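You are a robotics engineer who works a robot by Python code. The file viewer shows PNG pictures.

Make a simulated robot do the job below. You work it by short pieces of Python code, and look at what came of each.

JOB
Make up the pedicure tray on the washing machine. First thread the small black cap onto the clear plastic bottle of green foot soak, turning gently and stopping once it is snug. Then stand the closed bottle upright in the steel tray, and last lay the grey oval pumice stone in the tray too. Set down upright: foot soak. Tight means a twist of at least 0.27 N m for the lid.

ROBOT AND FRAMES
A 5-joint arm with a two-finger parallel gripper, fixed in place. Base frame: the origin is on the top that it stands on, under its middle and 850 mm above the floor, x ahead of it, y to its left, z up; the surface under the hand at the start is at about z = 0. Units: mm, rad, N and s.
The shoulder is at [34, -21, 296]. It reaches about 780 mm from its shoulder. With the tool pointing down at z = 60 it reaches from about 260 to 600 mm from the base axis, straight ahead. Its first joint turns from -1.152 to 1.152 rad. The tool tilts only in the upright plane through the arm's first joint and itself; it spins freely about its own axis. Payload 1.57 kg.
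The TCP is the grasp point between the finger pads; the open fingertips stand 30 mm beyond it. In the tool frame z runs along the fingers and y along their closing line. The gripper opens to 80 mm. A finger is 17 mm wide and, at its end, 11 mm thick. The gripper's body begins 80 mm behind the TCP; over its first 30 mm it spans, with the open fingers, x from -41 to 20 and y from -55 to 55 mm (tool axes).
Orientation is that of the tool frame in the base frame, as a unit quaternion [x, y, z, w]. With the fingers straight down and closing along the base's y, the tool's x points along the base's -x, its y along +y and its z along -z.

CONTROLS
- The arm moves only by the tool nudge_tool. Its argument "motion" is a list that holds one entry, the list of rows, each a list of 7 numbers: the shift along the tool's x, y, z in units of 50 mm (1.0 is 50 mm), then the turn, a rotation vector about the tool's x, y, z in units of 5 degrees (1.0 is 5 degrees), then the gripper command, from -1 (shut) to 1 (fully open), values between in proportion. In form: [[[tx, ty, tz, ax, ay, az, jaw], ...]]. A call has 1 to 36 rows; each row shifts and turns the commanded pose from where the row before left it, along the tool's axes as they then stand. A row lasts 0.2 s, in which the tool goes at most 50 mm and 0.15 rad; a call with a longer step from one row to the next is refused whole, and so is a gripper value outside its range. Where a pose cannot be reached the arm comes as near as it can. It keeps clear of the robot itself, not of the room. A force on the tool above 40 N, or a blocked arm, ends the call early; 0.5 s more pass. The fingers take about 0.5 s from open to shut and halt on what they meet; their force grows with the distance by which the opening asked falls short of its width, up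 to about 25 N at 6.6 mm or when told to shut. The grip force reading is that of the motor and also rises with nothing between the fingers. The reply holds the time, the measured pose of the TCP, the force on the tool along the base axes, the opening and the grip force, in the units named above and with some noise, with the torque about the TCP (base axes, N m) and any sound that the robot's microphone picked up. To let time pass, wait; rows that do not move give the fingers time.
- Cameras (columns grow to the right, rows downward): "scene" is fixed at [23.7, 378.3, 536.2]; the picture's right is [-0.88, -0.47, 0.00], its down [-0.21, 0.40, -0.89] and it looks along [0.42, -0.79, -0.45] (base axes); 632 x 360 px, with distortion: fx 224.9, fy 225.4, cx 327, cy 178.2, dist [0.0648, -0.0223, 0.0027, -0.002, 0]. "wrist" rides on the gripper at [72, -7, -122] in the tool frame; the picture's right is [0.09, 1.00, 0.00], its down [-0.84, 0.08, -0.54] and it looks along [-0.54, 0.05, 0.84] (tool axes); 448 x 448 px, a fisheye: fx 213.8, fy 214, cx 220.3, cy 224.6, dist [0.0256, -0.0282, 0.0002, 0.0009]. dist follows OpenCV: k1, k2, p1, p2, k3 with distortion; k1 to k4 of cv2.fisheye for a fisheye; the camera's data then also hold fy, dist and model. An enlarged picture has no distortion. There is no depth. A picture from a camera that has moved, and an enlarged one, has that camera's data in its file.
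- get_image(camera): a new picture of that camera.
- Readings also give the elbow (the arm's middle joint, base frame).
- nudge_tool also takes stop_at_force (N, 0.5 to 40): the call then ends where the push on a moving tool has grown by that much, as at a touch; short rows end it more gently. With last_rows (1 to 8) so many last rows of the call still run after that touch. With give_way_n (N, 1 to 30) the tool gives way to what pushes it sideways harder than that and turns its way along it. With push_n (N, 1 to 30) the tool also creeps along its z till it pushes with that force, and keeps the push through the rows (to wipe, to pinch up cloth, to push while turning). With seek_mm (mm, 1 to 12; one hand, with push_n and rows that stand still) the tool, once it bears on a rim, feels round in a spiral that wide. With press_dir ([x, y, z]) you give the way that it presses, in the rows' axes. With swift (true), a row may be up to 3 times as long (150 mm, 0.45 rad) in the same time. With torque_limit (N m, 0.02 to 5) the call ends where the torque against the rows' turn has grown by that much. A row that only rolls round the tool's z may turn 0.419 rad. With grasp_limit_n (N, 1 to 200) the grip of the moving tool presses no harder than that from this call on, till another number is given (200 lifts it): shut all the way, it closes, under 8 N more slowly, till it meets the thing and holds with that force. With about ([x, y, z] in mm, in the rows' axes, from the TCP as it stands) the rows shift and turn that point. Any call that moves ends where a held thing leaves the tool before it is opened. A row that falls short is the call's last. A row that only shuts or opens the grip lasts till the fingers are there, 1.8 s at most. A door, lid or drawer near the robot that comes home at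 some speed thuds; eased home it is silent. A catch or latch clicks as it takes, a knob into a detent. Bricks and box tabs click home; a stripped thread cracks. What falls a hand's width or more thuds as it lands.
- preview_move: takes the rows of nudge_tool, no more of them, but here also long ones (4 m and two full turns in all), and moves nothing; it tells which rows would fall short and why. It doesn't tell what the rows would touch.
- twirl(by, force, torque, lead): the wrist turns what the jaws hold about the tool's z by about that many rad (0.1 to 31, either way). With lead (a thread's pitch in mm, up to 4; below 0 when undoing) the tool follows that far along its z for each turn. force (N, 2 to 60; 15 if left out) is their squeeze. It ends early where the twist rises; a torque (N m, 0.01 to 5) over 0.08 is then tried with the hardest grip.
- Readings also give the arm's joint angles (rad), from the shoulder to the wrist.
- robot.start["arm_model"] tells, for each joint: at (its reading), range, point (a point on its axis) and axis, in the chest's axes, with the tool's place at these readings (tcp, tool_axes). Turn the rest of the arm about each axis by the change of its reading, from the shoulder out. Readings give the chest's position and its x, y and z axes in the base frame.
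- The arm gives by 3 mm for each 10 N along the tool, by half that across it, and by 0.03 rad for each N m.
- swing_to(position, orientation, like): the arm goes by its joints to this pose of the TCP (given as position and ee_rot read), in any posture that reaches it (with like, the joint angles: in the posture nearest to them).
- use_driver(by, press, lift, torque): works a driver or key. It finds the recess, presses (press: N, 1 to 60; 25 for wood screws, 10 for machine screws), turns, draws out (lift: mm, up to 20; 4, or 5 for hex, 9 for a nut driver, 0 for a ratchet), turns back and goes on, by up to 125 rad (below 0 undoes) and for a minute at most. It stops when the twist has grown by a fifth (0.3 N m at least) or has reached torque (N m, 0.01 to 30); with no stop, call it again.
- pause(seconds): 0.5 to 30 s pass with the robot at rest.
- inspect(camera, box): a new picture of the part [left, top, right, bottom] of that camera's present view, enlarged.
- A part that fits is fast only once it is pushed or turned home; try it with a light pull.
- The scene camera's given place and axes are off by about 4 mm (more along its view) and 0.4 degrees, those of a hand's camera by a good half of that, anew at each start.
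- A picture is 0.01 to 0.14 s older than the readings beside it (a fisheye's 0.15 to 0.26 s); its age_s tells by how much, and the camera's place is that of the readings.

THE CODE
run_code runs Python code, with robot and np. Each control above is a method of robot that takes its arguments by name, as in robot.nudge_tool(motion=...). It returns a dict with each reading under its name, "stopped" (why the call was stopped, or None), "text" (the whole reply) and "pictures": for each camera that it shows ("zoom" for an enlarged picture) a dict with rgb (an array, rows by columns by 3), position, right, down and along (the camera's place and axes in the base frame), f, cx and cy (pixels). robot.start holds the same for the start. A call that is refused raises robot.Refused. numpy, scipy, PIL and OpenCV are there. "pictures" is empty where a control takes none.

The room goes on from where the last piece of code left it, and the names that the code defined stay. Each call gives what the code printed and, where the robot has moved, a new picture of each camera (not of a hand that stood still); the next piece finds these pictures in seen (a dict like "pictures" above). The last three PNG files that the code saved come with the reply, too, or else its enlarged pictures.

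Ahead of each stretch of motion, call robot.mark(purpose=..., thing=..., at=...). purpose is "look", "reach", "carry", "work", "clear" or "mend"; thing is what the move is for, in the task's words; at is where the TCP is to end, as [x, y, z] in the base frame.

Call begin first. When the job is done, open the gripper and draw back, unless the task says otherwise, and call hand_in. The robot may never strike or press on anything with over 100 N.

Request:
begin()

```text
The code runs in /workdir/runs/start0.
clock: 0.0
position: [297.2, -185.7, 326.3]
ee_rot: [0.0, 1.0, -0.001, -0.001]
force: [1.2, -0.7, -0.1]
ft_torque: [0.0, -0.03, -0.01]
gripper_width: 80.2
grasp_force: 0.0
joint angles: [0.557, -0.063, 0.0, 1.754, 0.0, 1.45, -0.559]
elbow: [38.8, -25.7, 555.1]
chest position: [-0.2, -0.4, 296.5]
chest axes: [[1.0, 0.0004, 0.0], [-0.0004, 1.0, 0.0], [0.0, 0.0, 1.0]]
at 0 s; pictures: scene, wrist
```

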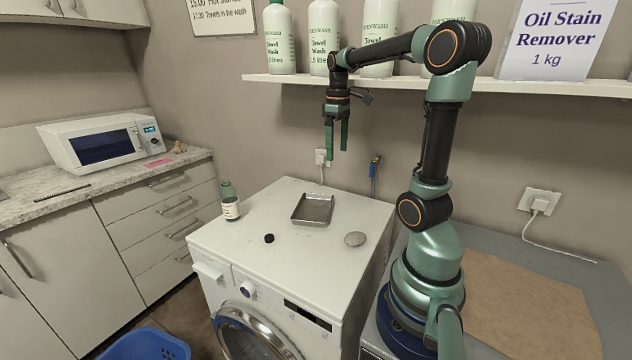

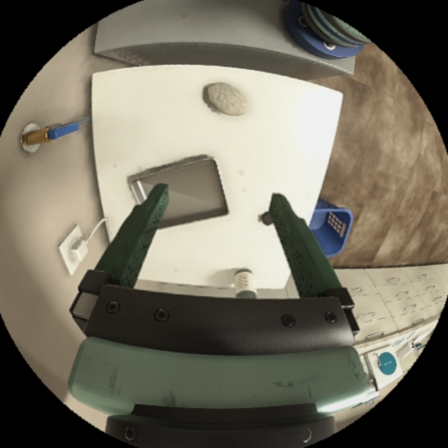

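```python
import json
for k,v in robot.start.items():
    if k!='pictures': print(k, v)
for c,p in robot.start['pictures'].items():
    print(c,{k:v for k,v in p.items() if k!='rgb'})
r=robot.inspect(camera='scene',box=[180,160,400,284])
print(r['text'])
print({k:v for k,v in r['pictures']['zoom'].items() if k!='rgb'}, r['pictures']['zoom']['rgb'].shape)
z_all=r['pictures']['zoom']
r=robot.inspect(camera='scene',box=[205,170,285,250])
z_b=r['pictures']['zoom']
r=robot.inspect(camera='wrist',box=[100,60,340,300])
z_w=r['pictures']['zoom']
```

```text
stopped None
text clock: 0.0
position: [297.2, -185.7, 326.3]
ee_rot: [0.0, 1.0, -0.001, -0.001]
force: [1.2, -0.7, -0.1]
ft_torque: [0.0, -0.03, -0.01]
gripper_width: 80.2
grasp_force: 0.0
joint angles: [0.557, -0.063, 0.0, 1.754, 0.0, 1.45, -0.559]
elbow: [38.8, -25.7, 555.1]
chest position: [-0.2, -0.4, 296.5]
chest axes: [[1.0, 0.0004, 0.0], [-0.0004, 1.0, 0.0], [0.0, 0.0, 1.0]]
clock 0.0
position [297.2, -185.7, 326.3]
ee_rot [0.0, 1.0, -0.001, -0.001]
force [1.2, -0.7, -0.1]
ft_torque [0.0, -0.03, -0.01]
gripper_width 80.2
grasp_force 0.0
joint angles [0.557, -0.063, 0.0, 1.754, 0.0, 1.45, -0.559]
elbow [38.8, -25.7, 555.1]
chest position [-0.2, -0.4, 296.5]
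chest axes [[1.0, 0.0004, 0.0], [-0.0004, 1.0, 0.0], [0.0, 0.0, 1.0]]
arm_model {'at': [0.55763, -0.06336, 0.0, 1.75423, -0.00017, 1.45089, -0.55798], 'range': [[-1.11701, 1.11701], [-1.46608, 2.05949], [0.0, 0.0], [0.03491, 2.56563], [0.0, 0.0], [-1.8675, 2.16421], [-3.00197, 3.00197]], 'point': [[0.0, 0.0, -106.0], [33.9, -21.2, 0.0], [29.8, -18.6, 77.1], [40.3, -25.1, 258.6], [124.2, -77.5, 270.7], [297.5, -185.5, 246.1], [297.5, -185.5, 186.1]], 'axis': [[0.0, 0.0, -1.0], [0.5291, 0.8485, 0.0], [0.0, 0.0, 0.0], [0.5291, 0.8485, 0.0], [0.0, 0.0, 0.0], [0.5291, 0.8485, 0.0], [-0.0001, 0.0001, -1.0]], 'slides': [False, False, False, False, False, False, False], 'tcp': [297.4, -185.5, 31.1], 'tool_axes': [[-1.0, -0.0005, 0.0001], [-0.0005, 1.0, 0.0001], [-0.0001, 0.0001, -1.0]]}
scene {'position': array([ 23.7, 378.3, 536.2]), 'right': array([-0.8811, -0.4729,  0.    ]), 'down': array([-0.2131,  0.397 , -0.8928]), 'along': array([ 0.4222, -0.7866, -0.4505]), 'f': 224.9, 'cx': 327.0, 'cy': 178.2, 'fy': 225.4, 'dist': array([ 0.0648, -0.0223,  0.0027, -0.002 ,  0.    ]), 'model': 'radial', 'age_s': 0.027}
wrist {'position': array([ 225.2, -191.9,  449.8]), 'right': array([-9.150e-02,  9.958e-01, -7.000e-04]), 'down': array([0.8373, 0.0773, 0.5412]), 'along': array([ 0.539 ,  0.0489, -0.8408]), 'f': 213.8, 'cx': 220.3, 'cy': 224.6, 'fy': 214.0, 'dist': array([ 0.0256, -0.0282,  0.0002,  0.0009]), 'model': 'fisheye', 'age_s': 0.19}
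2.93 times; it has an f, cx and cy of its own
{'position': array([ 23.7, 378.3, 536.2]), 'right': array([-0.8811, -0.4729,  0.    ]), 'down': array([-0.2131,  0.397 , -0.8928]), 'along': array([ 0.4222, -0.7866, -0.4505]), 'f': 658.3, 'cx': 419.1, 'cy': 53.5, 'age_s': 0.027} (357, 632, 3)
at 0 s; pictures: 002_zoom.png, 003_zoom.png, 004_zoom.png
```

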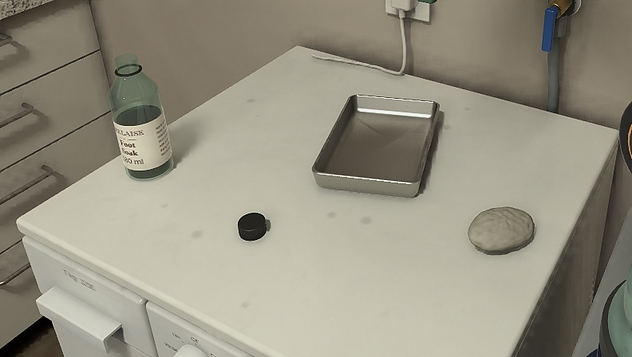

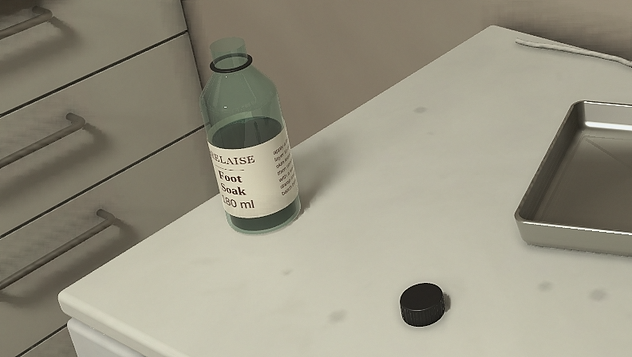

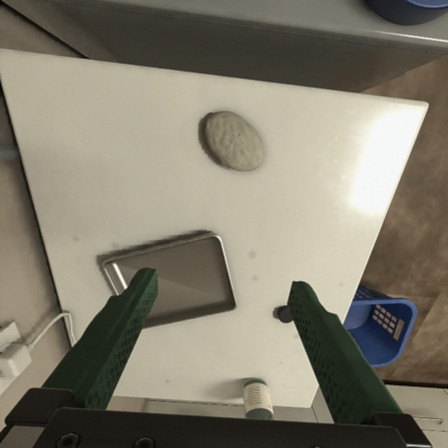

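```python
import cv2
from PIL import Image, ImageDraw
from scipy.spatial.transform import Rotation as Rot
def ray(p,u,v):
    K=np.array([[p['f'],0,p['cx']],[0,p.get('fy',p['f']),p['cy']],[0,0,1.]])
    pt=np.array([[[u,v]]],float)
    m=p.get('model')
    if m=='fisheye': x,y=cv2.fisheye.undistortPoints(pt,K,np.array(p['dist']))[0,0]
    elif m=='radial': x,y=cv2.undistortPoints(pt,K,np.array(p['dist']))[0,0]
    else: x,y=(u-K[0,2])/K[0,0],(v-K[1,2])/K[1,1]
    d=x*np.array(p['right'])+y*np.array(p['down'])+np.array(p['along'])
    return np.array(p['position'],float), d/np.linalg.norm(d)
def atz(p,u,v,z=0):
    o,d=ray(p,u,v); return o+d*(z-o[2])/d[2]
def proj(p,X):
    X=np.atleast_2d(np.array(X,float))-np.array(p['position'])
    C=np.stack([X@p['right'],X@p['down'],X@p['along']],1)
    K=np.array([[p['f'],0,p['cx']],[0,p.get('fy',p['f']),p['cy']],[0,0,1.]])
    m=p.get('model')
    if m=='fisheye':
        return cv2.fisheye.projectPoints(C.reshape(-1,1,3),np.zeros(3),np.zeros(3),K,np.array(p['dist']))[0].reshape(-1,2)
    d=np.array(p['dist']) if m=='radial' else np.zeros(5)
    return cv2.projectPoints(C.reshape(-1,1,3),np.zeros(3),np.zeros(3),K,d)[0].reshape(-1,2)
def tri(*rs):
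    A=np.zeros((3,3));b=np.zeros(3)
    for o,d in rs:
        M=np.eye(3)-np.outer(d,d);A+=M;b+=M@o
    X=np.linalg.solve(A,b)
    return X,[np.linalg.norm(np.cross(X-o,d)) for o,d in rs]
def zoom(cam,box):
    return robot.inspect(camera=cam,box=box)['pictures']['zoom']
def save(p,name,s=2,gamma=1.0,marks=None,lines=None):
    a=(255*(p['rgb']/255.)**gamma).astype(np.uint8)
    im=Image.fromarray(a).resize((a.shape[1]*s,a.shape[0]*s),Image.BICUBIC)
    d=ImageDraw.Draw(im)
    if marks is not None:
        for u,v in proj(p,marks):
            u=(u+.5)*s-.5;v=(v+.5)*s-.5
            d.ellipse([u-1,v-1,u+1,v+1],fill=(255,0,0))
    im.save(name)
np.set_printoptions(precision=2,suppress=True)
zs_b=zoom('scene',[205,176,255,226])
zs_c=zoom('scene',[252,225,288,251])
zw_c=zoom('wrist',[225,195,305,300])
for z in (zs_b,zs_c,zw_c): print({k:v for k,v in z.items() if k!='rgb'}, z['rgb'].shape)
save(zs_b,'a.png');save(zs_c,'b.png',gamma=.6);save(zw_c,'c.png')
# corners of the washer top
print(tri(ray(z_all,297,46),ray(z_w,77,396)))
print(tri(ray(z_all,618,130),ray(z_w,0,49)))
print('spot',tri(ray(z_all,365,220),ray(z_w,252,254)),tri(ray(z_all,331,215),ray(z_w,257,277)))
print('stone',tri(ray(z_all,502,228),ray(z_w,233,141)))
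print('cap',tri(ray(z_all,251.5,220),ray(z_w,286,315)))
```

```text
{'position': array([ 23.7, 378.3, 536.2]), 'right': array([-0.88, -0.47,  0.  ]), 'down': array([-0.21,  0.4 , -0.89]), 'along': array([ 0.42, -0.79, -0.45]), 'f': 1625.0, 'cx': 1005.3, 'cy': 17.0, 'age_s': 0.027} (357, 632, 3)
{'position': array([ 23.7, 378.3, 536.2]), 'right': array([-0.88, -0.47,  0.  ]), 'down': array([-0.21,  0.4 , -0.89]), 'along': array([ 0.42, -0.79, -0.45]), 'f': 3121.5, 'cx': 1097.6, 'cy': -639.3, 'age_s': 0.027} (357, 632, 3)
{'position': array([ 225.2, -191.9,  449.8]), 'right': array([-0.09,  1.  , -0.  ]), 'down': array([0.84, 0.08, 0.54]), 'along': array([ 0.54,  0.05, -0.84]), 'f': 840.4, 'cx': 31.8, 'cy': 122.7, 'age_s': 0.19} (448, 448, 3)
(array([ 767.83, -507.34,  -15.03]), [np.float64(4.837710969086155), np.float64(4.837710969085995)])
(array([ 150.7 , -467.33,    4.73]), [np.float64(1.5154859057994943), np.float64(1.5154859057994505)])
spot (array([ 371.79, -132.33,    2.72]), [np.float64(0.4090330559100576), np.float64(0.40903305591016065)]) (array([ 411.06, -117.91,    5.49]), [np.float64(0.5700486382788621), np.float64(0.5700486382788771)])
stone (array([ 216.85, -181.88,   16.5 ]), [np.float64(0.5080775741670615), np.float64(0.5080775741670558)])
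cap (array([476.58, -54.31,  19.02]), [np.float64(0.2414960097812114), np.float64(0.24149600978120714)])
at 0 s; pictures: a.png, b.png, c.png
```

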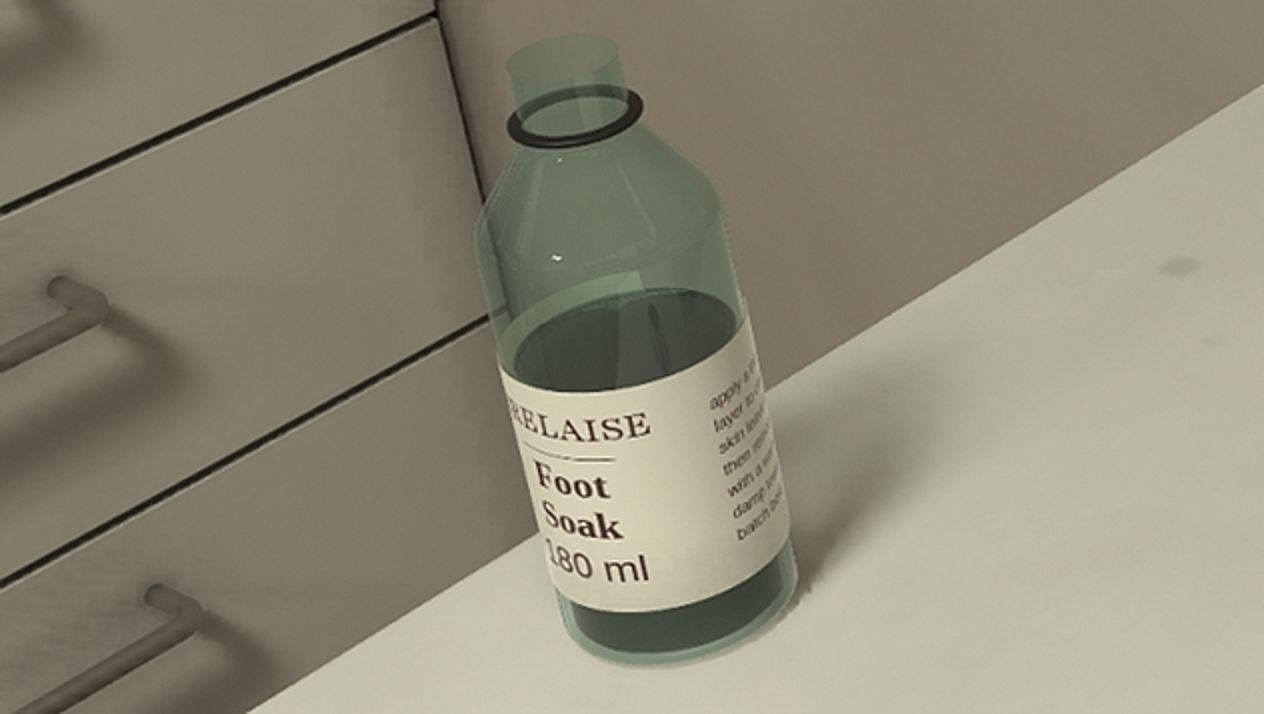

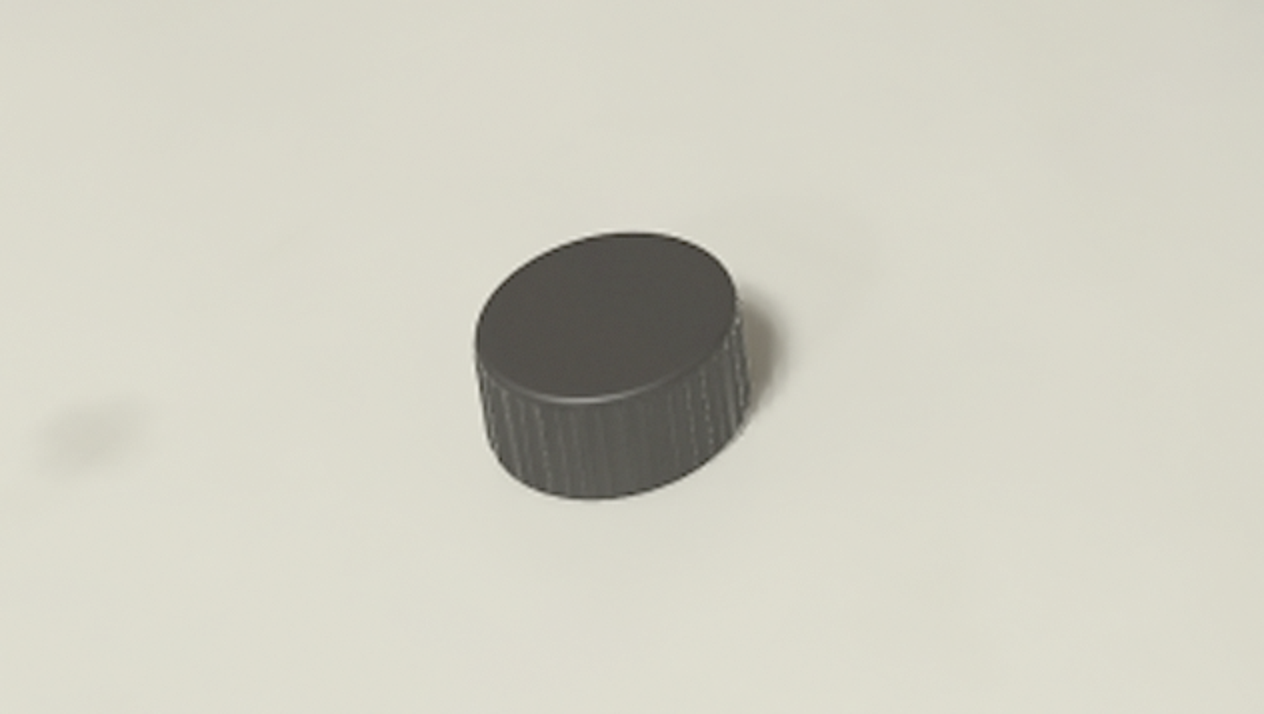

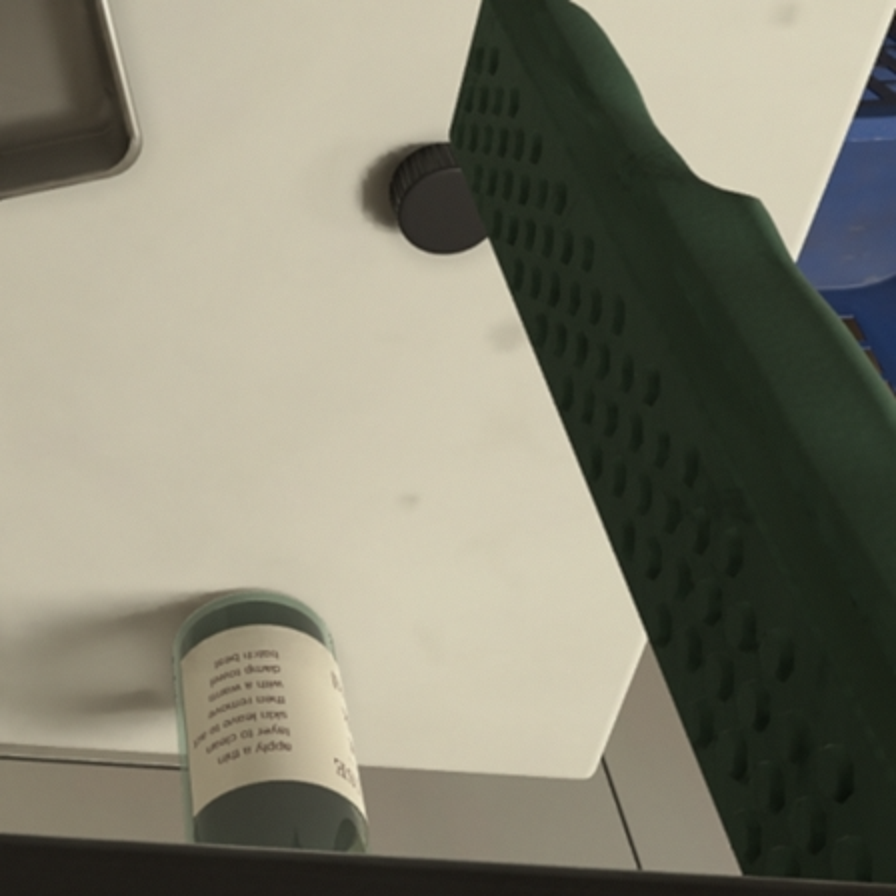

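```python
def P(u,v,s=2): return ((u+.5)/s-.5,(v+.5)/s-.5)
print('cap top',tri(ray(zs_c,*P(607,316)),ray(zw_c,*P(444,210))))
print('spot',tri(ray(zs_c,*P(88,436)),ray(zw_c,*P(505,337))))
for z in (0,3):
  b=atz(zs_b,*P(682,600),z);print('bottle base',b)
  for nm,uv in dict(top=(562,58),ring=(575,116),sh=(598,215),label=(622,328)).items():
    o,d=ray(zs_b,*P(*uv)); print(nm,tri((o,d),(b,np.array([0,0,1.]))))
  dep=(b-zs_b['position'])@zs_b['along'];print(dep)
print(atz(zw_c,*P(255,590),0), atz(zw_c,*P(175,655),0), atz(zw_c,*P(336,655),0))
print('washer corner',tri(ray(z_all,17,223),ray(zw_c,*P(595,777))))
for uv in [(313,170),(419,183),(438,102),(350,95)]: print(atz(z_all,*uv,25))
print(tri(ray(z_all,313,171),ray(z_w,237,309)),tri(ray(z_all,419,183),ray(z_w,219,234)),tri(ray(z_all,439,102),ray(z_w,101,262)))
```

```text
cap top (array([477.95, -54.1 ,  17.17]), [np.float64(1.0618450207429162), np.float64(1.061845020742984)])
spot (array([532.43, -19.27,   2.69]), [np.float64(1.2267098896496136), np.float64(1.2267098896495436)])
bottle base [683.45 -85.57   0.  ]
top (array([683.29, -85.81, 165.81]), [np.float64(0.293494541923187), np.float64(0.29349454192313446)])
ring (array([683.29, -85.81, 149.4 ]), [np.float64(0.2823177544340127), np.float64(0.28231775443405255)])
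sh (array([683.25, -85.87, 120.65]), [np.float64(0.3553682582766751), np.float64(0.3553682582767555)])
label (array([683.35, -85.72,  86.83]), [np.float64(0.17949063710128826), np.float64(0.17949063710138058)])
884.9902667110254
bottle base [679.76 -82.98   3.  ]
top (array([679.59, -83.22, 167.88]), [np.float64(0.29185246130818754), np.float64(0.2918524613082074)])
ring (array([679.6 , -83.21, 151.56]), [np.float64(0.2807382071321033), np.float64(0.2807382071321415)])
sh (array([679.56, -83.27, 122.97]), [np.float64(0.353379998719028), np.float64(0.3533799987190683)])
label (array([679.66, -83.13,  89.35]), [np.float64(0.17848640004179767), np.float64(0.17848640004191266)])
880.0388105377074
[656.48 -82.34   0.  ] [ 692.53 -107.27    0.  ] [686.93 -46.78   0.  ]
washer corner (array([739.95,  66.38,   1.22]), [np.float64(2.562160105342517), np.float64(2.562160105342515)])
[ 466.01 -159.47   25.  ]
[ 334.29 -200.09   25.  ]
[ 401.15 -385.05   25.  ]
[ 529.32 -339.84   25.  ]
(array([ 460.21, -148.99,   34.17]), [np.float64(2.649702275455057), np.float64(2.6497022754551858)]) (array([ 333.03, -191.42,   32.67]), [np.float64(3.1630173871835066), np.float64(3.163017387183534)]) (array([ 396.65, -376.25,   31.46]), [np.float64(1.4151542896719314), np.float64(1.4151542896719378)])
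at 0 s; pictures: none, as the robot has not moved
```

```python
def Rof(x,y,th,roll):
    ph=np.arctan2(y,x)
    z=np.array([np.sin(th)*np.cos(ph),np.sin(th)*np.sin(ph),-np.cos(th)])
    yy=np.array([-np.sin(ph),np.cos(ph),0])
    return Rot.from_matrix(np.stack([np.cross(yy,z),yy,z],1))*Rot.from_rotvec([0,0,roll])
def state(r):
    p=np.array(r['position'],float);R=Rot.from_quat(r['ee_rot'])
    ph=np.arctan2(p[1],p[0]);z=R.as_matrix()[:,2]
    th=np.arctan2(z[0]*np.cos(ph)+z[1]*np.sin(ph),-z[2])
    roll=(Rof(p[0],p[1],th,0).inv()*R).as_rotvec()[2]
    return np.array([*p,th,roll])
def jaw(w): return float(np.clip(w/40.-1,-1,1))
from scipy.interpolate import PchipInterpolator
def plan(r,wps,j0,j1=None,v=40,w=0.135,jspan=(0,1),ramp=2):
    s0=state(r);W=np.array([s0]+[list(a) for a in wps],float)
    def cost(a,b):
        return max(np.linalg.norm(a[:3]-b[:3])/v, 1e-9,
                   np.hypot(b[3]-a[3],(b[4]-a[4])-(np.arctan2(b[1],b[0])-np.arctan2(a[1],a[0])))/w)
    t=np.r_[0,np.cumsum([cost(a,b) for a,b in zip(W,W[1:])])]
    f=PchipInterpolator(t,W);tt=np.linspace(0,t[-1],400);D=f(tt)
    Rs=[Rof(a[0],a[1],a[3],a[4]) for a in D]
    c=np.r_[0,np.cumsum([max(np.linalg.norm(D[i+1,:3]-D[i,:3])/v,(Rs[i].inv()*Rs[i+1]).magnitude()/w,1e-9) for i in range(399)])]
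    n=1
    while True:
        k=np.arange(n);sp=np.minimum(1,np.minimum(k+1,n-k)/(ramp+1.))
        if sp.sum()>=c[-1]:break
        n+=1
    S=f(np.interp(np.cumsum(sp)/sp.sum()*c[-1],c,tt))
    p=np.array(r['position'],float);R=Rot.from_quat(r['ee_rot']);rows=[]
    if j1 is None:j1=j0
    for i,s in enumerate(S):
        R2=Rof(s[0],s[1],s[3],s[4])
        u=np.clip(((i+1)/n-jspan[0])/(jspan[1]-jspan[0]),0,1)
        rows.append([*map(float,R.inv().apply(s[:3]-p)/50),*map(float,(R.inv()*R2).as_rotvec()/np.radians(5)),float(j0+(j1-j0)*u)])
        p=s[:3];R=R2
    return rows,S
cur=robot.start
def do(rows,**k):
    global cur
    cur=robot.nudge_tool(motion=[rows],**k);print(cur['text']);print('state',state(cur));return cur
print(state(cur))
rows,S=plan(cur,[[682,-84,200,0,0]],1)
print(robot.preview_move(motion=[rows])['text'])
B0=np.array([683,-84.,95]);TH=np.radians(45)
zt=Rof(B0[0],B0[1],TH,0).as_matrix()[:,2]
pre=B0-100*zt
rows,S=plan(cur,[[*pre,TH,0],[*B0,TH,0],[530,-150,105,TH,0]],1)
print(len(rows),robot.preview_move(motion=[rows])['text'])
rows,S=plan(cur,[[530,-150,235,0,-2.9]],1)
print(len(rows),robot.preview_move(motion=[rows])['text'])
zg=zoom('scene',[300,70,400,175]);save(zg,'a.png',gamma=.7)
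```

```text
[ 297.2  -185.7   326.3    -0.     -0.56]
would fall short: row 9, 10, 11, 12, 13 (row 9: the arm is stretched; short by 9.0 mm and 0.0 rad; no clear posture reaches the last pose from here)
19 every row is in reach
22 every row is in reach
at 0 s; pictures: scene, wrist, a.png
```

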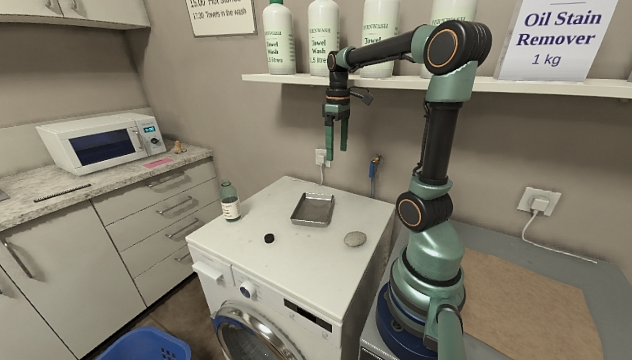

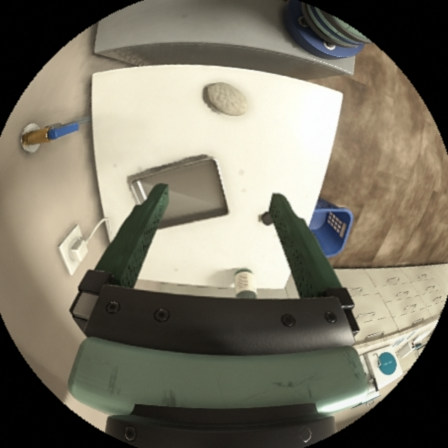

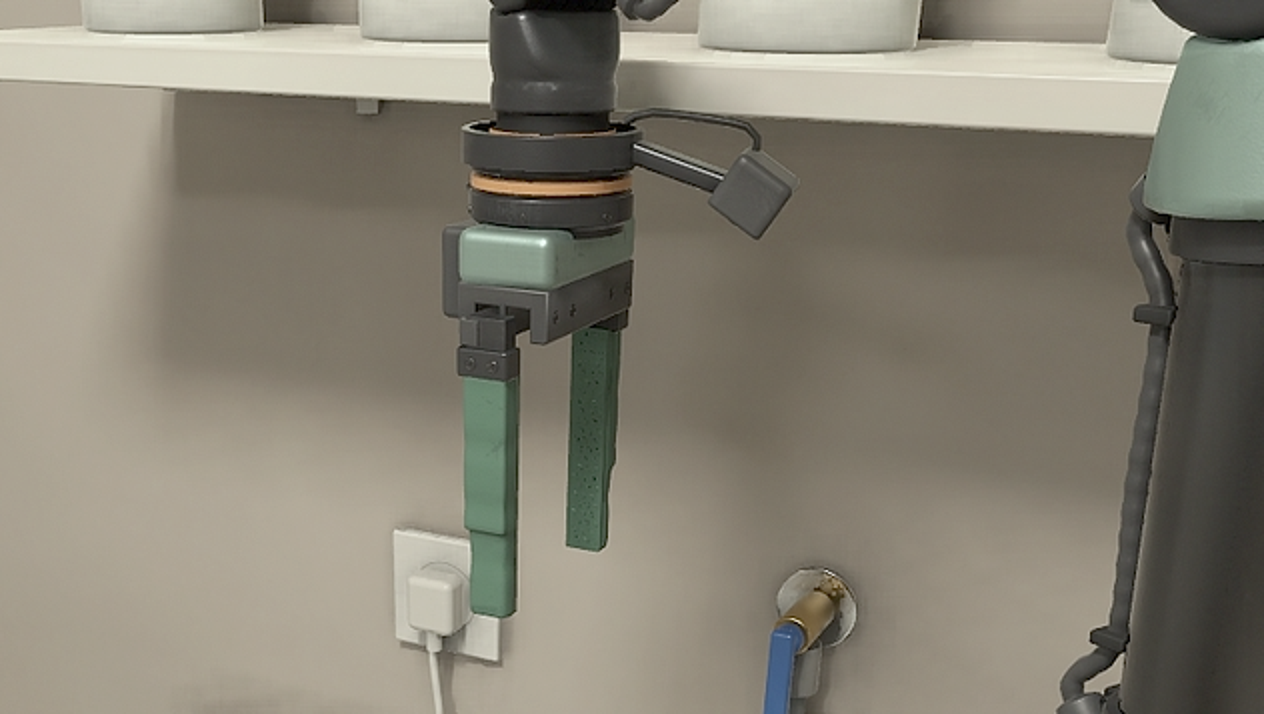

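```python
robot.mark(purpose='reach',thing='bottle of green foot soak',at=[683,-84,95])
rows,S=plan(cur,[[*(B0-190*zt),TH*.9,-0.03],[*pre,TH,0]],1)
print(len(rows))
do(rows)
zw1=zoom('wrist',[150,110,310,300]);save(zw1,'a.png')
zs1=zoom('scene',[205,150,285,226]);save(zs1,'b.png')
```

```text
12
clock: 2.8
position: [612.7, -74.6, 167.4]
ee_rot: [0.057, 0.923, -0.023, 0.38]
force: [-0.9, 0.7, -0.2]
ft_torque: [0.02, 0.03, -0.01]
gripper_width: 80.2
grasp_force: 0.2
joint angles: [0.122, 0.644, 0.0, 1.592, 0.0, 0.126, 0.002]
elbow: [211.9, -25.2, 486.4]
joints allow a turn about the tool's z of: [2.967, -2.967]
chest position: [-0.2, -0.4, 296.5]
chest axes: [[1.0, 0.0, 0.0], [0.0, 1.0, 0.0], [0.0, 0.0, 1.0]]
state [612.7  -74.6  167.4    0.78   0.  ]
at 3 s; pictures: scene, wrist, a.png, b.png
```

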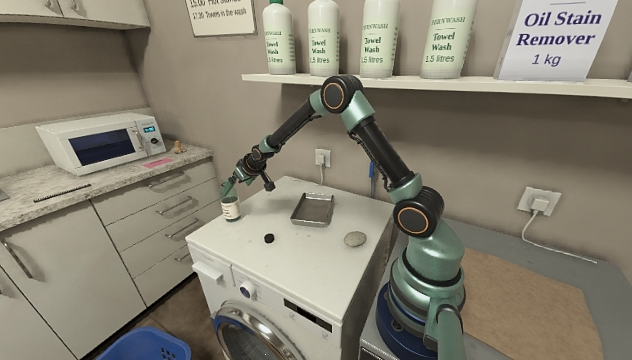

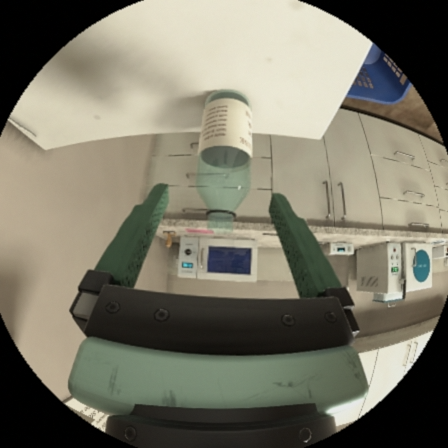

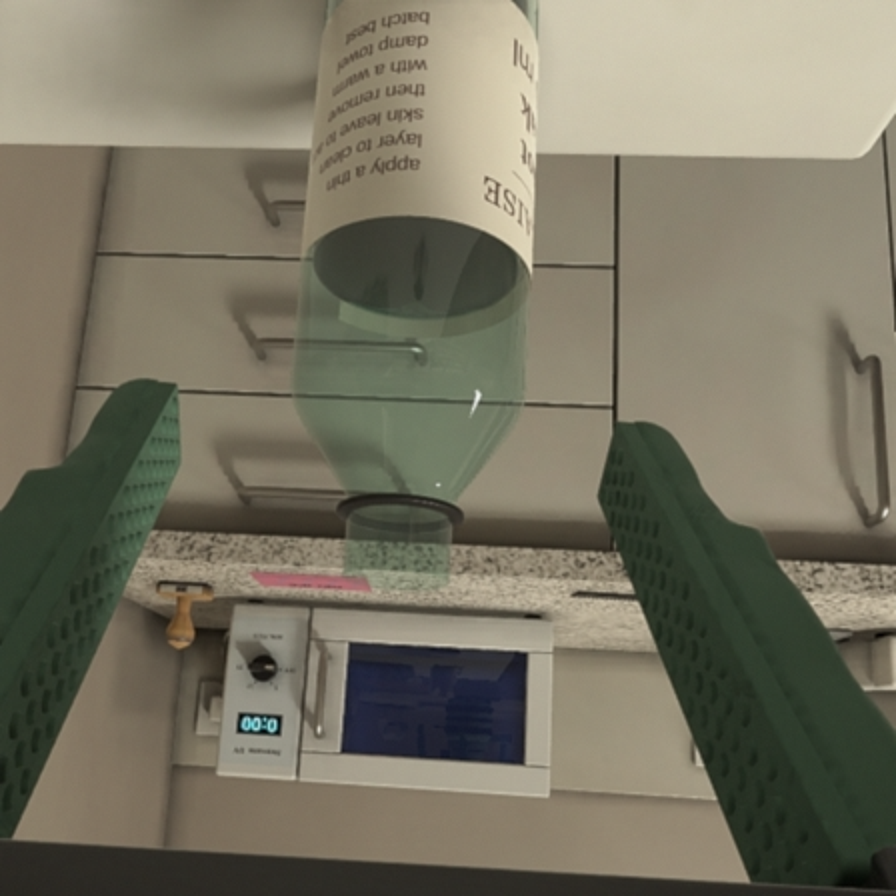

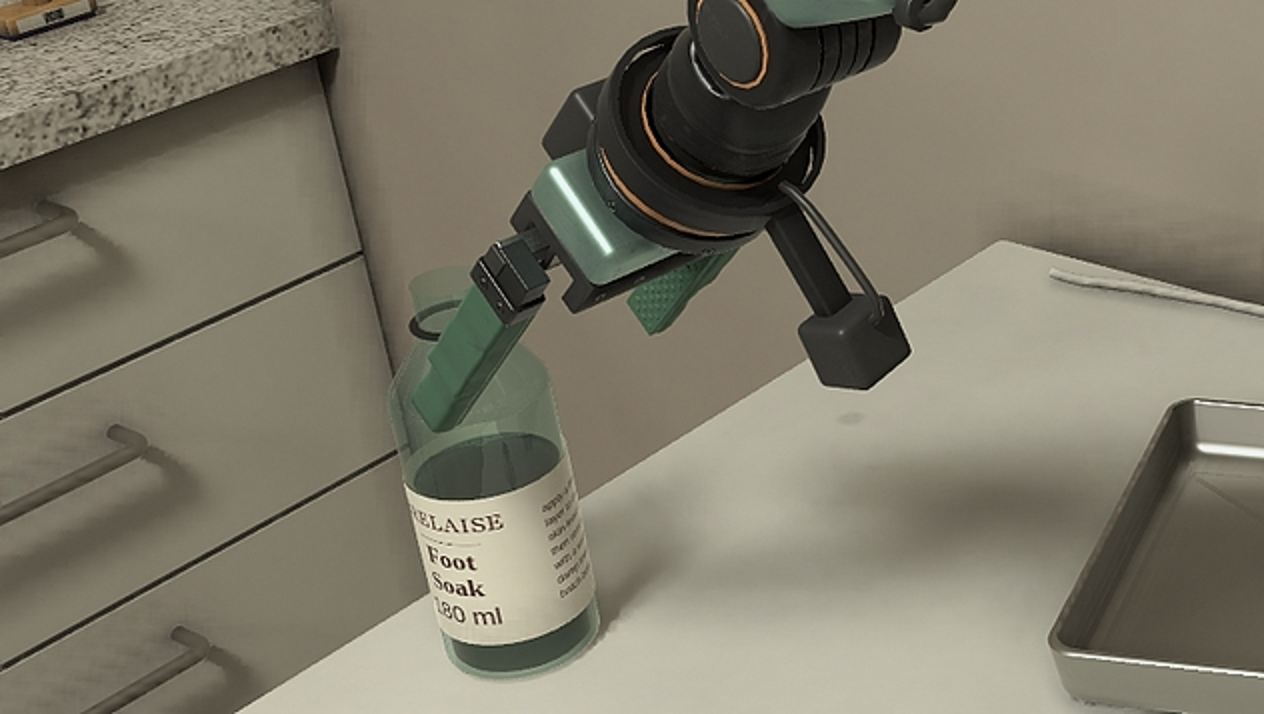

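```python
print('ring',tri(ray(zs_b,*P(575,116)),ray(zw1,*P(401,512))))
print('shoulder',tri(ray(zs_b,*P(598,215)),ray(zw1,*P(409,397))))
def T(r,X): return np.array(r['position'])+Rot.from_quat(r['ee_rot']).apply(X)
def Tinv(r,X): return Rot.from_quat(r['ee_rot']).inv().apply(np.array(X)-np.array(r['position']))
tips=T(cur,[[8.5,-40,30],[-8.5,-40,30],[8.5,40,30],[-8.5,40,30]])
print(proj(zw1,tips)*2+.5)
print(proj(zs1,T(cur,[[8.5,51,30],[-8.5,51,30]]))*2+.5)
print(proj(zg,T(robot.start,[[8.5,51,30],[-8.5,51,30],[8.5,-40,30],[-8.5,-40,30]]))*2+.5)
def ang(p,a,b): return np.arccos(ray(p,*P(*a))[1]@ray(p,*P(*b))[1])
X=tri(ray(zs_b,*P(575,116)),ray(zw1,*P(401,512)))[0]
D=np.linalg.norm(X-zw1['position'])
print('ring d',D*ang(zw1,(337,508),(465,517)),'neck d',D*ang(zw1,(345,550),(451,556)))
D=np.linalg.norm([X[0],X[1],100]-zw1['position']);print('body',2*D*np.sin(ang(zw1,(296,330),(528,340))/2))
r_pre=cur
```

```text
ring (array([675.18, -79.64, 151.26]), [np.float64(2.8016477109160274), np.float64(2.8016477109159847)])
shoulder (array([673.05, -78.98, 123.79]), [np.float64(2.841523648020324), np.float64(2.841523648020298)])
[[180.66 378.88]
 [184.27 463.07]
 [617.06 416.84]
 [597.18 497.02]]
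[[415.76 444.96]
 [389.   405.68]]
[[497.53 623.07]
 [460.47 615.54]
 [591.13 553.89]
 [556.88 547.84]]
ring d 29.799649234199112 neck d 24.69814593582281
body 56.739066496469896
at 3 s; pictures: none, as the robot has not moved
```

```python
zw2=zoom('wrist',[185,75,270,175]);save(zw2,'a.png')
zw3=zoom('wrist',[150,160,295,240]);save(zw3,'b.png')
zs2=zoom('scene',[212,175,262,205]);save(zs2,'c.png',gamma=.7,marks=T(cur,[[8.5,51,30],[-8.5,51,30],[8.5,40,30],[-8.5,40,30],[8.5,-40,30],[-8.5,-40,30],[8.5,-51,30]]))
```

```text
at 3 s; pictures: a.png, b.png, c.png
```

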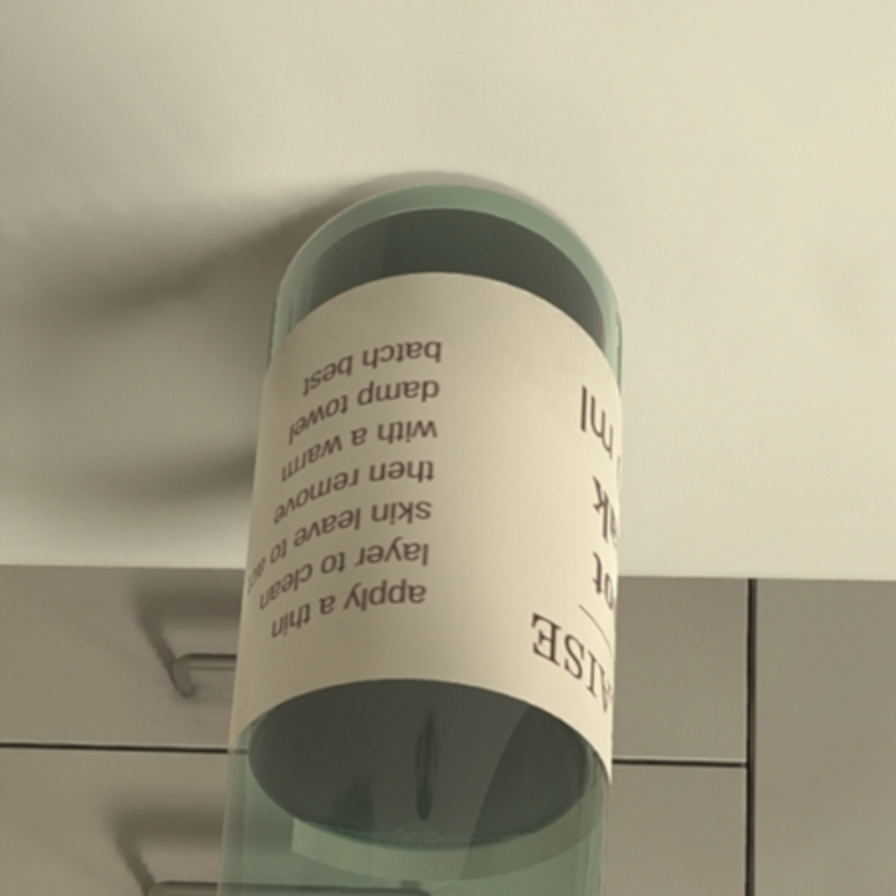

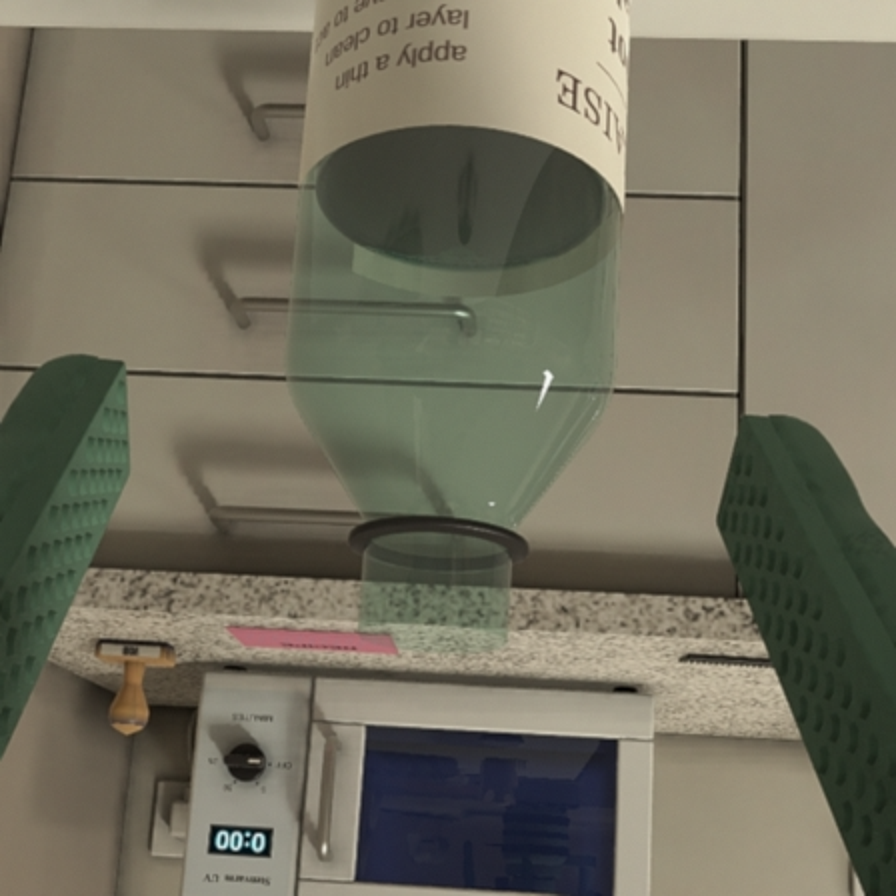

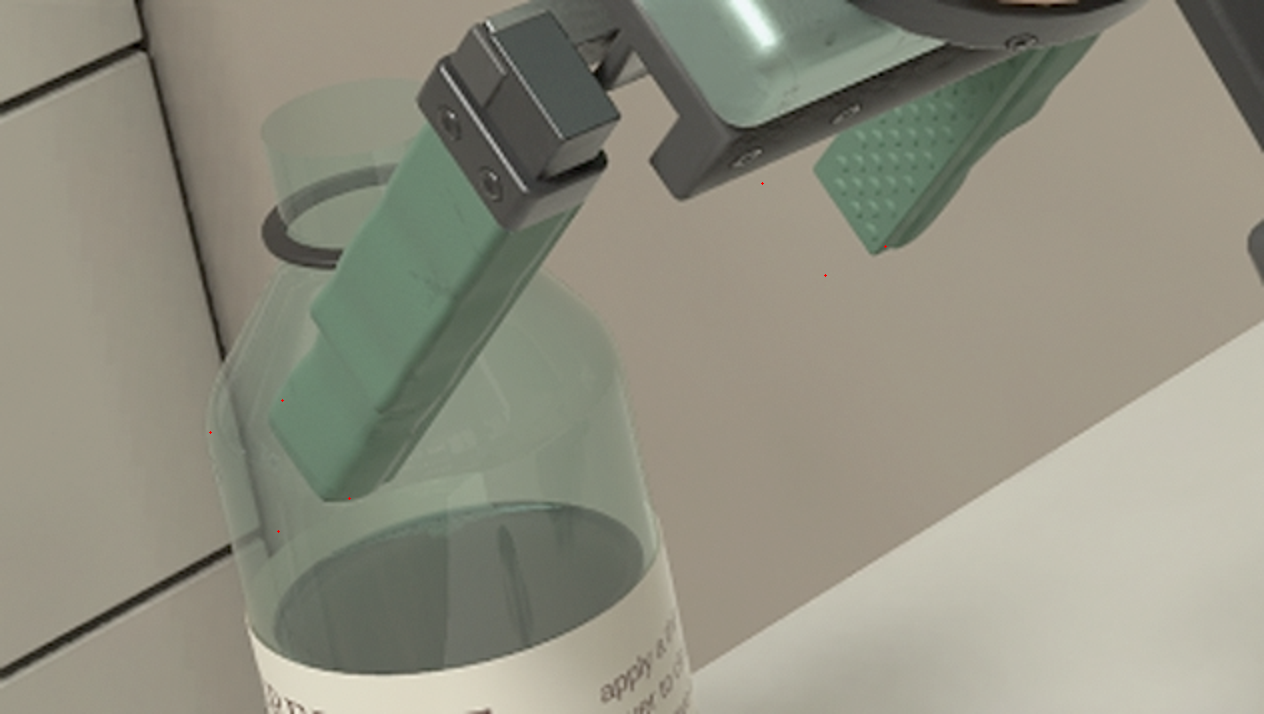

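```python
def unit(v): return v/np.linalg.norm(v)
o=np.array(zs2['position'])
obs=[ray(zs2,*P(876,255))[1],ray(zs2,*P(814,168))[1]]
tru=[unit(t-o) for t in T(cur,[[8.5,-40,30],[-8.5,-40,30]])]
a=unit(sum(obs));b=unit(sum(tru));Rc=Rot.from_rotvec(np.cross(a,b));print(np.degrees(Rc.magnitude()))
def rayc(p,u,v):
    o,d=ray(p,u,v);return o,Rc.apply(d)
print('ring',tri(rayc(zs_b,*P(575,116)),ray(zw3,*P(439,544))))
print('shoulder',tri(rayc(zs_b,*P(598,215)),ray(zw1,*P(409,397))))
for z in (0,2,4):print(z,atz(zw2,*P(450,184),z),atz(zw_c,*P(250,592),z))
print('label top near',tri(ray(zw2,*P(420,679)),ray(zw_c,*P(268,781))))
print('label bottom near',tri(ray(zw2,*P(440,272)),ray(zw_c,*P(255,624))))
print('b of batch',tri(ray(zw2,*P(439,352)),ray(zw_c,*P(277,656))))
print('a of apply',tri(ray(zw2,*P(424,593)),ray(zw_c,*P(290,747))))
```

```text
0.5077449148521804
ring (array([688.72, -80.03, 146.31]), [np.float64(1.1502509545734785), np.float64(1.1502509545735498)])
shoulder (array([688.03, -79.81, 116.73]), [np.float64(2.0823728687838297), np.float64(2.082372868783884)])
0 [656.4  -78.45  -0.  ] [657.64 -84.02   0.  ]
2 [654.63 -78.32   2.  ] [655.72 -84.5    2.  ]
4 [652.87 -78.18   4.  ] [653.8  -84.98   4.  ]
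label top near (array([681.64, -80.12,  66.29]), [np.float64(0.5154507250280245), np.float64(0.5154507250280161)])
label bottom near (array([670.77, -80.23,   1.92]), [np.float64(0.6811122687697334), np.float64(0.6811122687695259)])
b of batch (array([653.85, -78.18,  33.52]), [np.float64(0.7325619110080656), np.float64(0.7325619110080258)])
a of apply (array([655.79, -77.89,  71.71]), [np.float64(0.9334287617293399), np.float64(0.9334287617292978)])
at 3 s; pictures: none, as the robot has not moved
```

```python
B0=np.array([684,-79.8,94]);zt=Rof(B0[0],B0[1],TH,0).as_matrix()[:,2]
robot.mark(purpose='reach',thing='bottle of green foot soak',at=list(map(float,B0)))
rows,S=plan(cur,[[*(B0-60*zt),TH,0],[*B0,TH,0]],1,v=24)
rows+=[[0,0,0,0,0,0,-1]]
do(rows,grasp_limit_n=15)
z1=zoom('scene',[205,166,285,230]);save(z1,'a.png')
r_gb=cur
```

```text
clock: 5.9
position: [686.2, -78.7, 94.3]
ee_rot: [0.053, 0.921, -0.023, 0.386]
force: [0.2, 0.8, 0.8]
ft_torque: [-0.02, 0.01, -0.01]
gripper_width: 58.2
grasp_force: 14.8
joint angles: [0.115, 1.058, 0.0, 1.133, 0.0, 0.159, -0.003]
elbow: [274.6, -30.6, 403.6]
joints allow a turn about the tool's z of: [2.967, -2.967]
chest position: [-0.2, -0.4, 296.5]
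chest axes: [[1.0, 0.0, 0.0], [0.0, 1.0, 0.0], [0.0, 0.0, 1.0]]
state [686.2  -78.7   94.3    0.79  -0.  ]
at 6 s; pictures: scene, wrist, a.png
```

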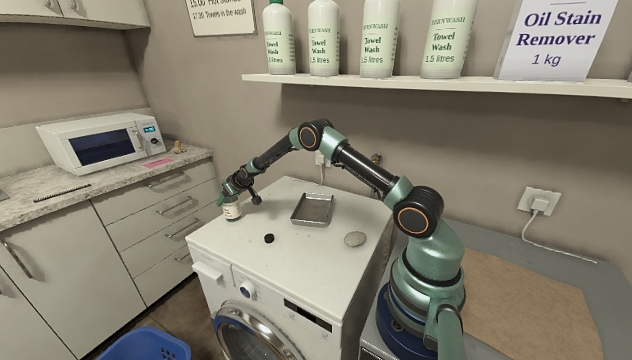

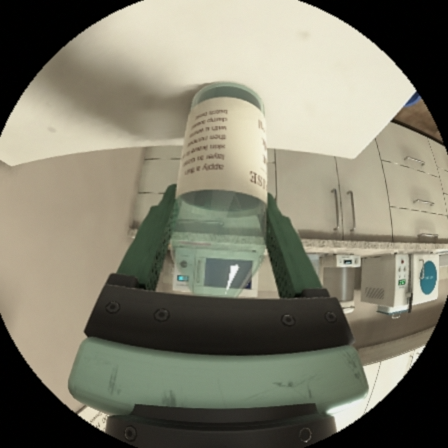

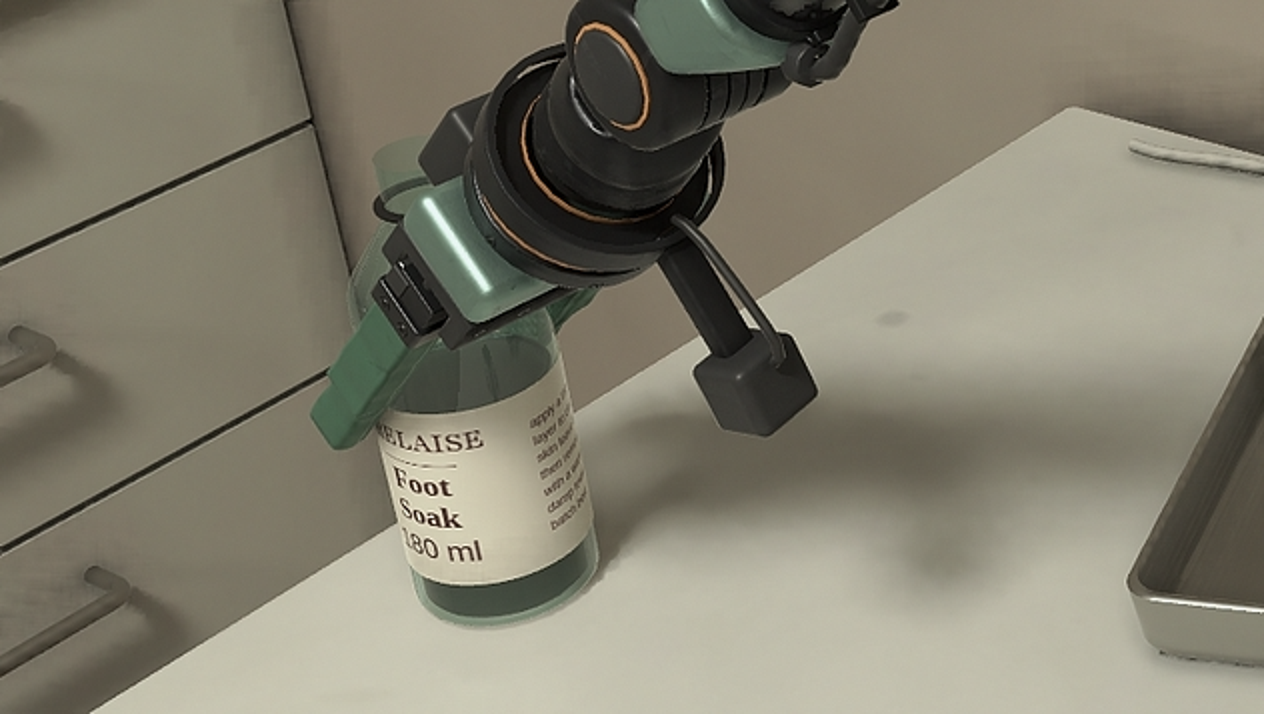

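```python
th=state(cur)[3]
robot.mark(purpose='carry',thing='bottle of green foot soak',at=[531,-148,94])
rows,S=plan(cur,[[680,-81,110,th,0],[608,-114,120,th,0],[537,-145,111,th,0],[531,-148,100,th,0]],-1,v=22,ramp=3)
rows+=[[0,0,0,0,0,0,-1]]*2
do(rows)
s=state(cur)
rows,S=plan(cur,[[s[0],s[1],91.5,th,0]],-1,v=2,ramp=0)
do(rows,stop_at_force=2.5)
z1=zoom('scene',[235,160,315,225]);save(z1,'a.png')
```

```text
clock: 9.0
position: [529.7, -148.9, 99.8]
ee_rot: [0.125, 0.915, -0.052, 0.381]
force: [0.1, -0.8, -2.3]
mean force: [0.2, 0.06, -2.12]
ft_torque: [0.05, 0.0, 0.05]
gripper_width: 58.2
grasp_force: 14.6
joint angles: [0.274, 0.627, 0.0, 1.93, 0.0, -0.208, 0.002]
elbow: [204.8, -56.3, 489.8]
joints allow a turn about the tool's z of: [2.967, -2.967]
chest position: [-0.2, -0.4, 296.5]
chest axes: [[1.0, 0.0, 0.0], [0.0, 1.0, 0.0], [0.0, 0.0, 1.0]]
state [ 529.7  -148.9    99.8     0.79   -0.  ]
clock: 10.5
position: [530.1, -148.1, 94.3]
ee_rot: [0.125, 0.914, -0.053, 0.382]
force: [-0.1, -0.5, -1.7]
ft_torque: [0.02, 0.01, -0.01]
gripper_width: 58.1
grasp_force: 15.1
joint angles: [0.274, 0.646, 0.0, 1.923, 0.0, -0.22, 0.0]
elbow: [205.1, -59.0, 488.8]
joints allow a turn about the tool's z of: [2.967, -2.967]
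chest position: [-0.2, -0.4, 296.5]
chest axes: [[1.0, 0.0, 0.0], [0.0, 1.0, 0.0], [0.0, 0.0, 1.0]]
stopped in row 5: the force on the tool changed by as much as was asked; the commanded pose now lies on the row's line, as far along as the tool got
state [ 530.1  -148.1    94.3     0.79   -0.  ]
at 11 s; pictures: scene, wrist, a.png
```

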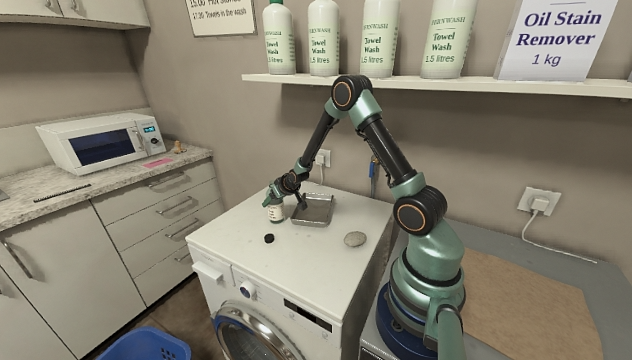

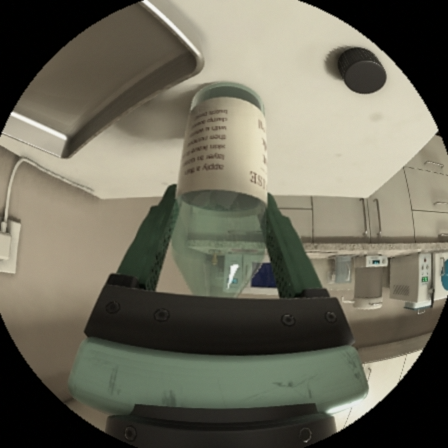

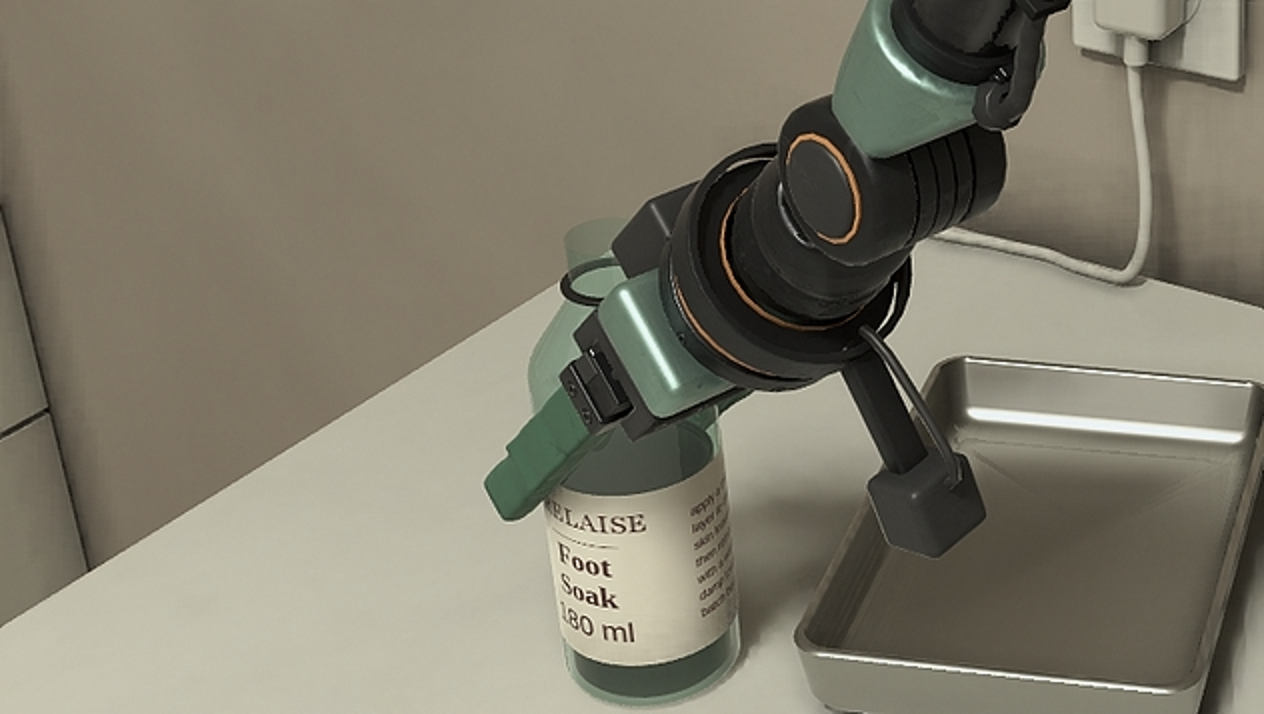

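```python
r_pb=cur;w_pb=seen['wrist']
zw4=zoom('wrist',[325,35,400,105]);save(zw4,'a.png',gamma=.55)
print({k:v for k,v in zw4.items() if k!='rgb'})
zw5=zoom('wrist',[165,65,285,215]);save(zw5,'b.png')
```

```text
{'position': array([ 396.6, -116.8,  129.3]), 'right': array([ 0.21,  0.98, -0.07]), 'down': array([0.22, 0.02, 0.98]), 'along': array([ 0.95, -0.22, -0.21]), 'f': 290.1, 'cx': -174.2, 'cy': 621.9, 'age_s': 0.193}
at 11 s; pictures: a.png, b.png
```

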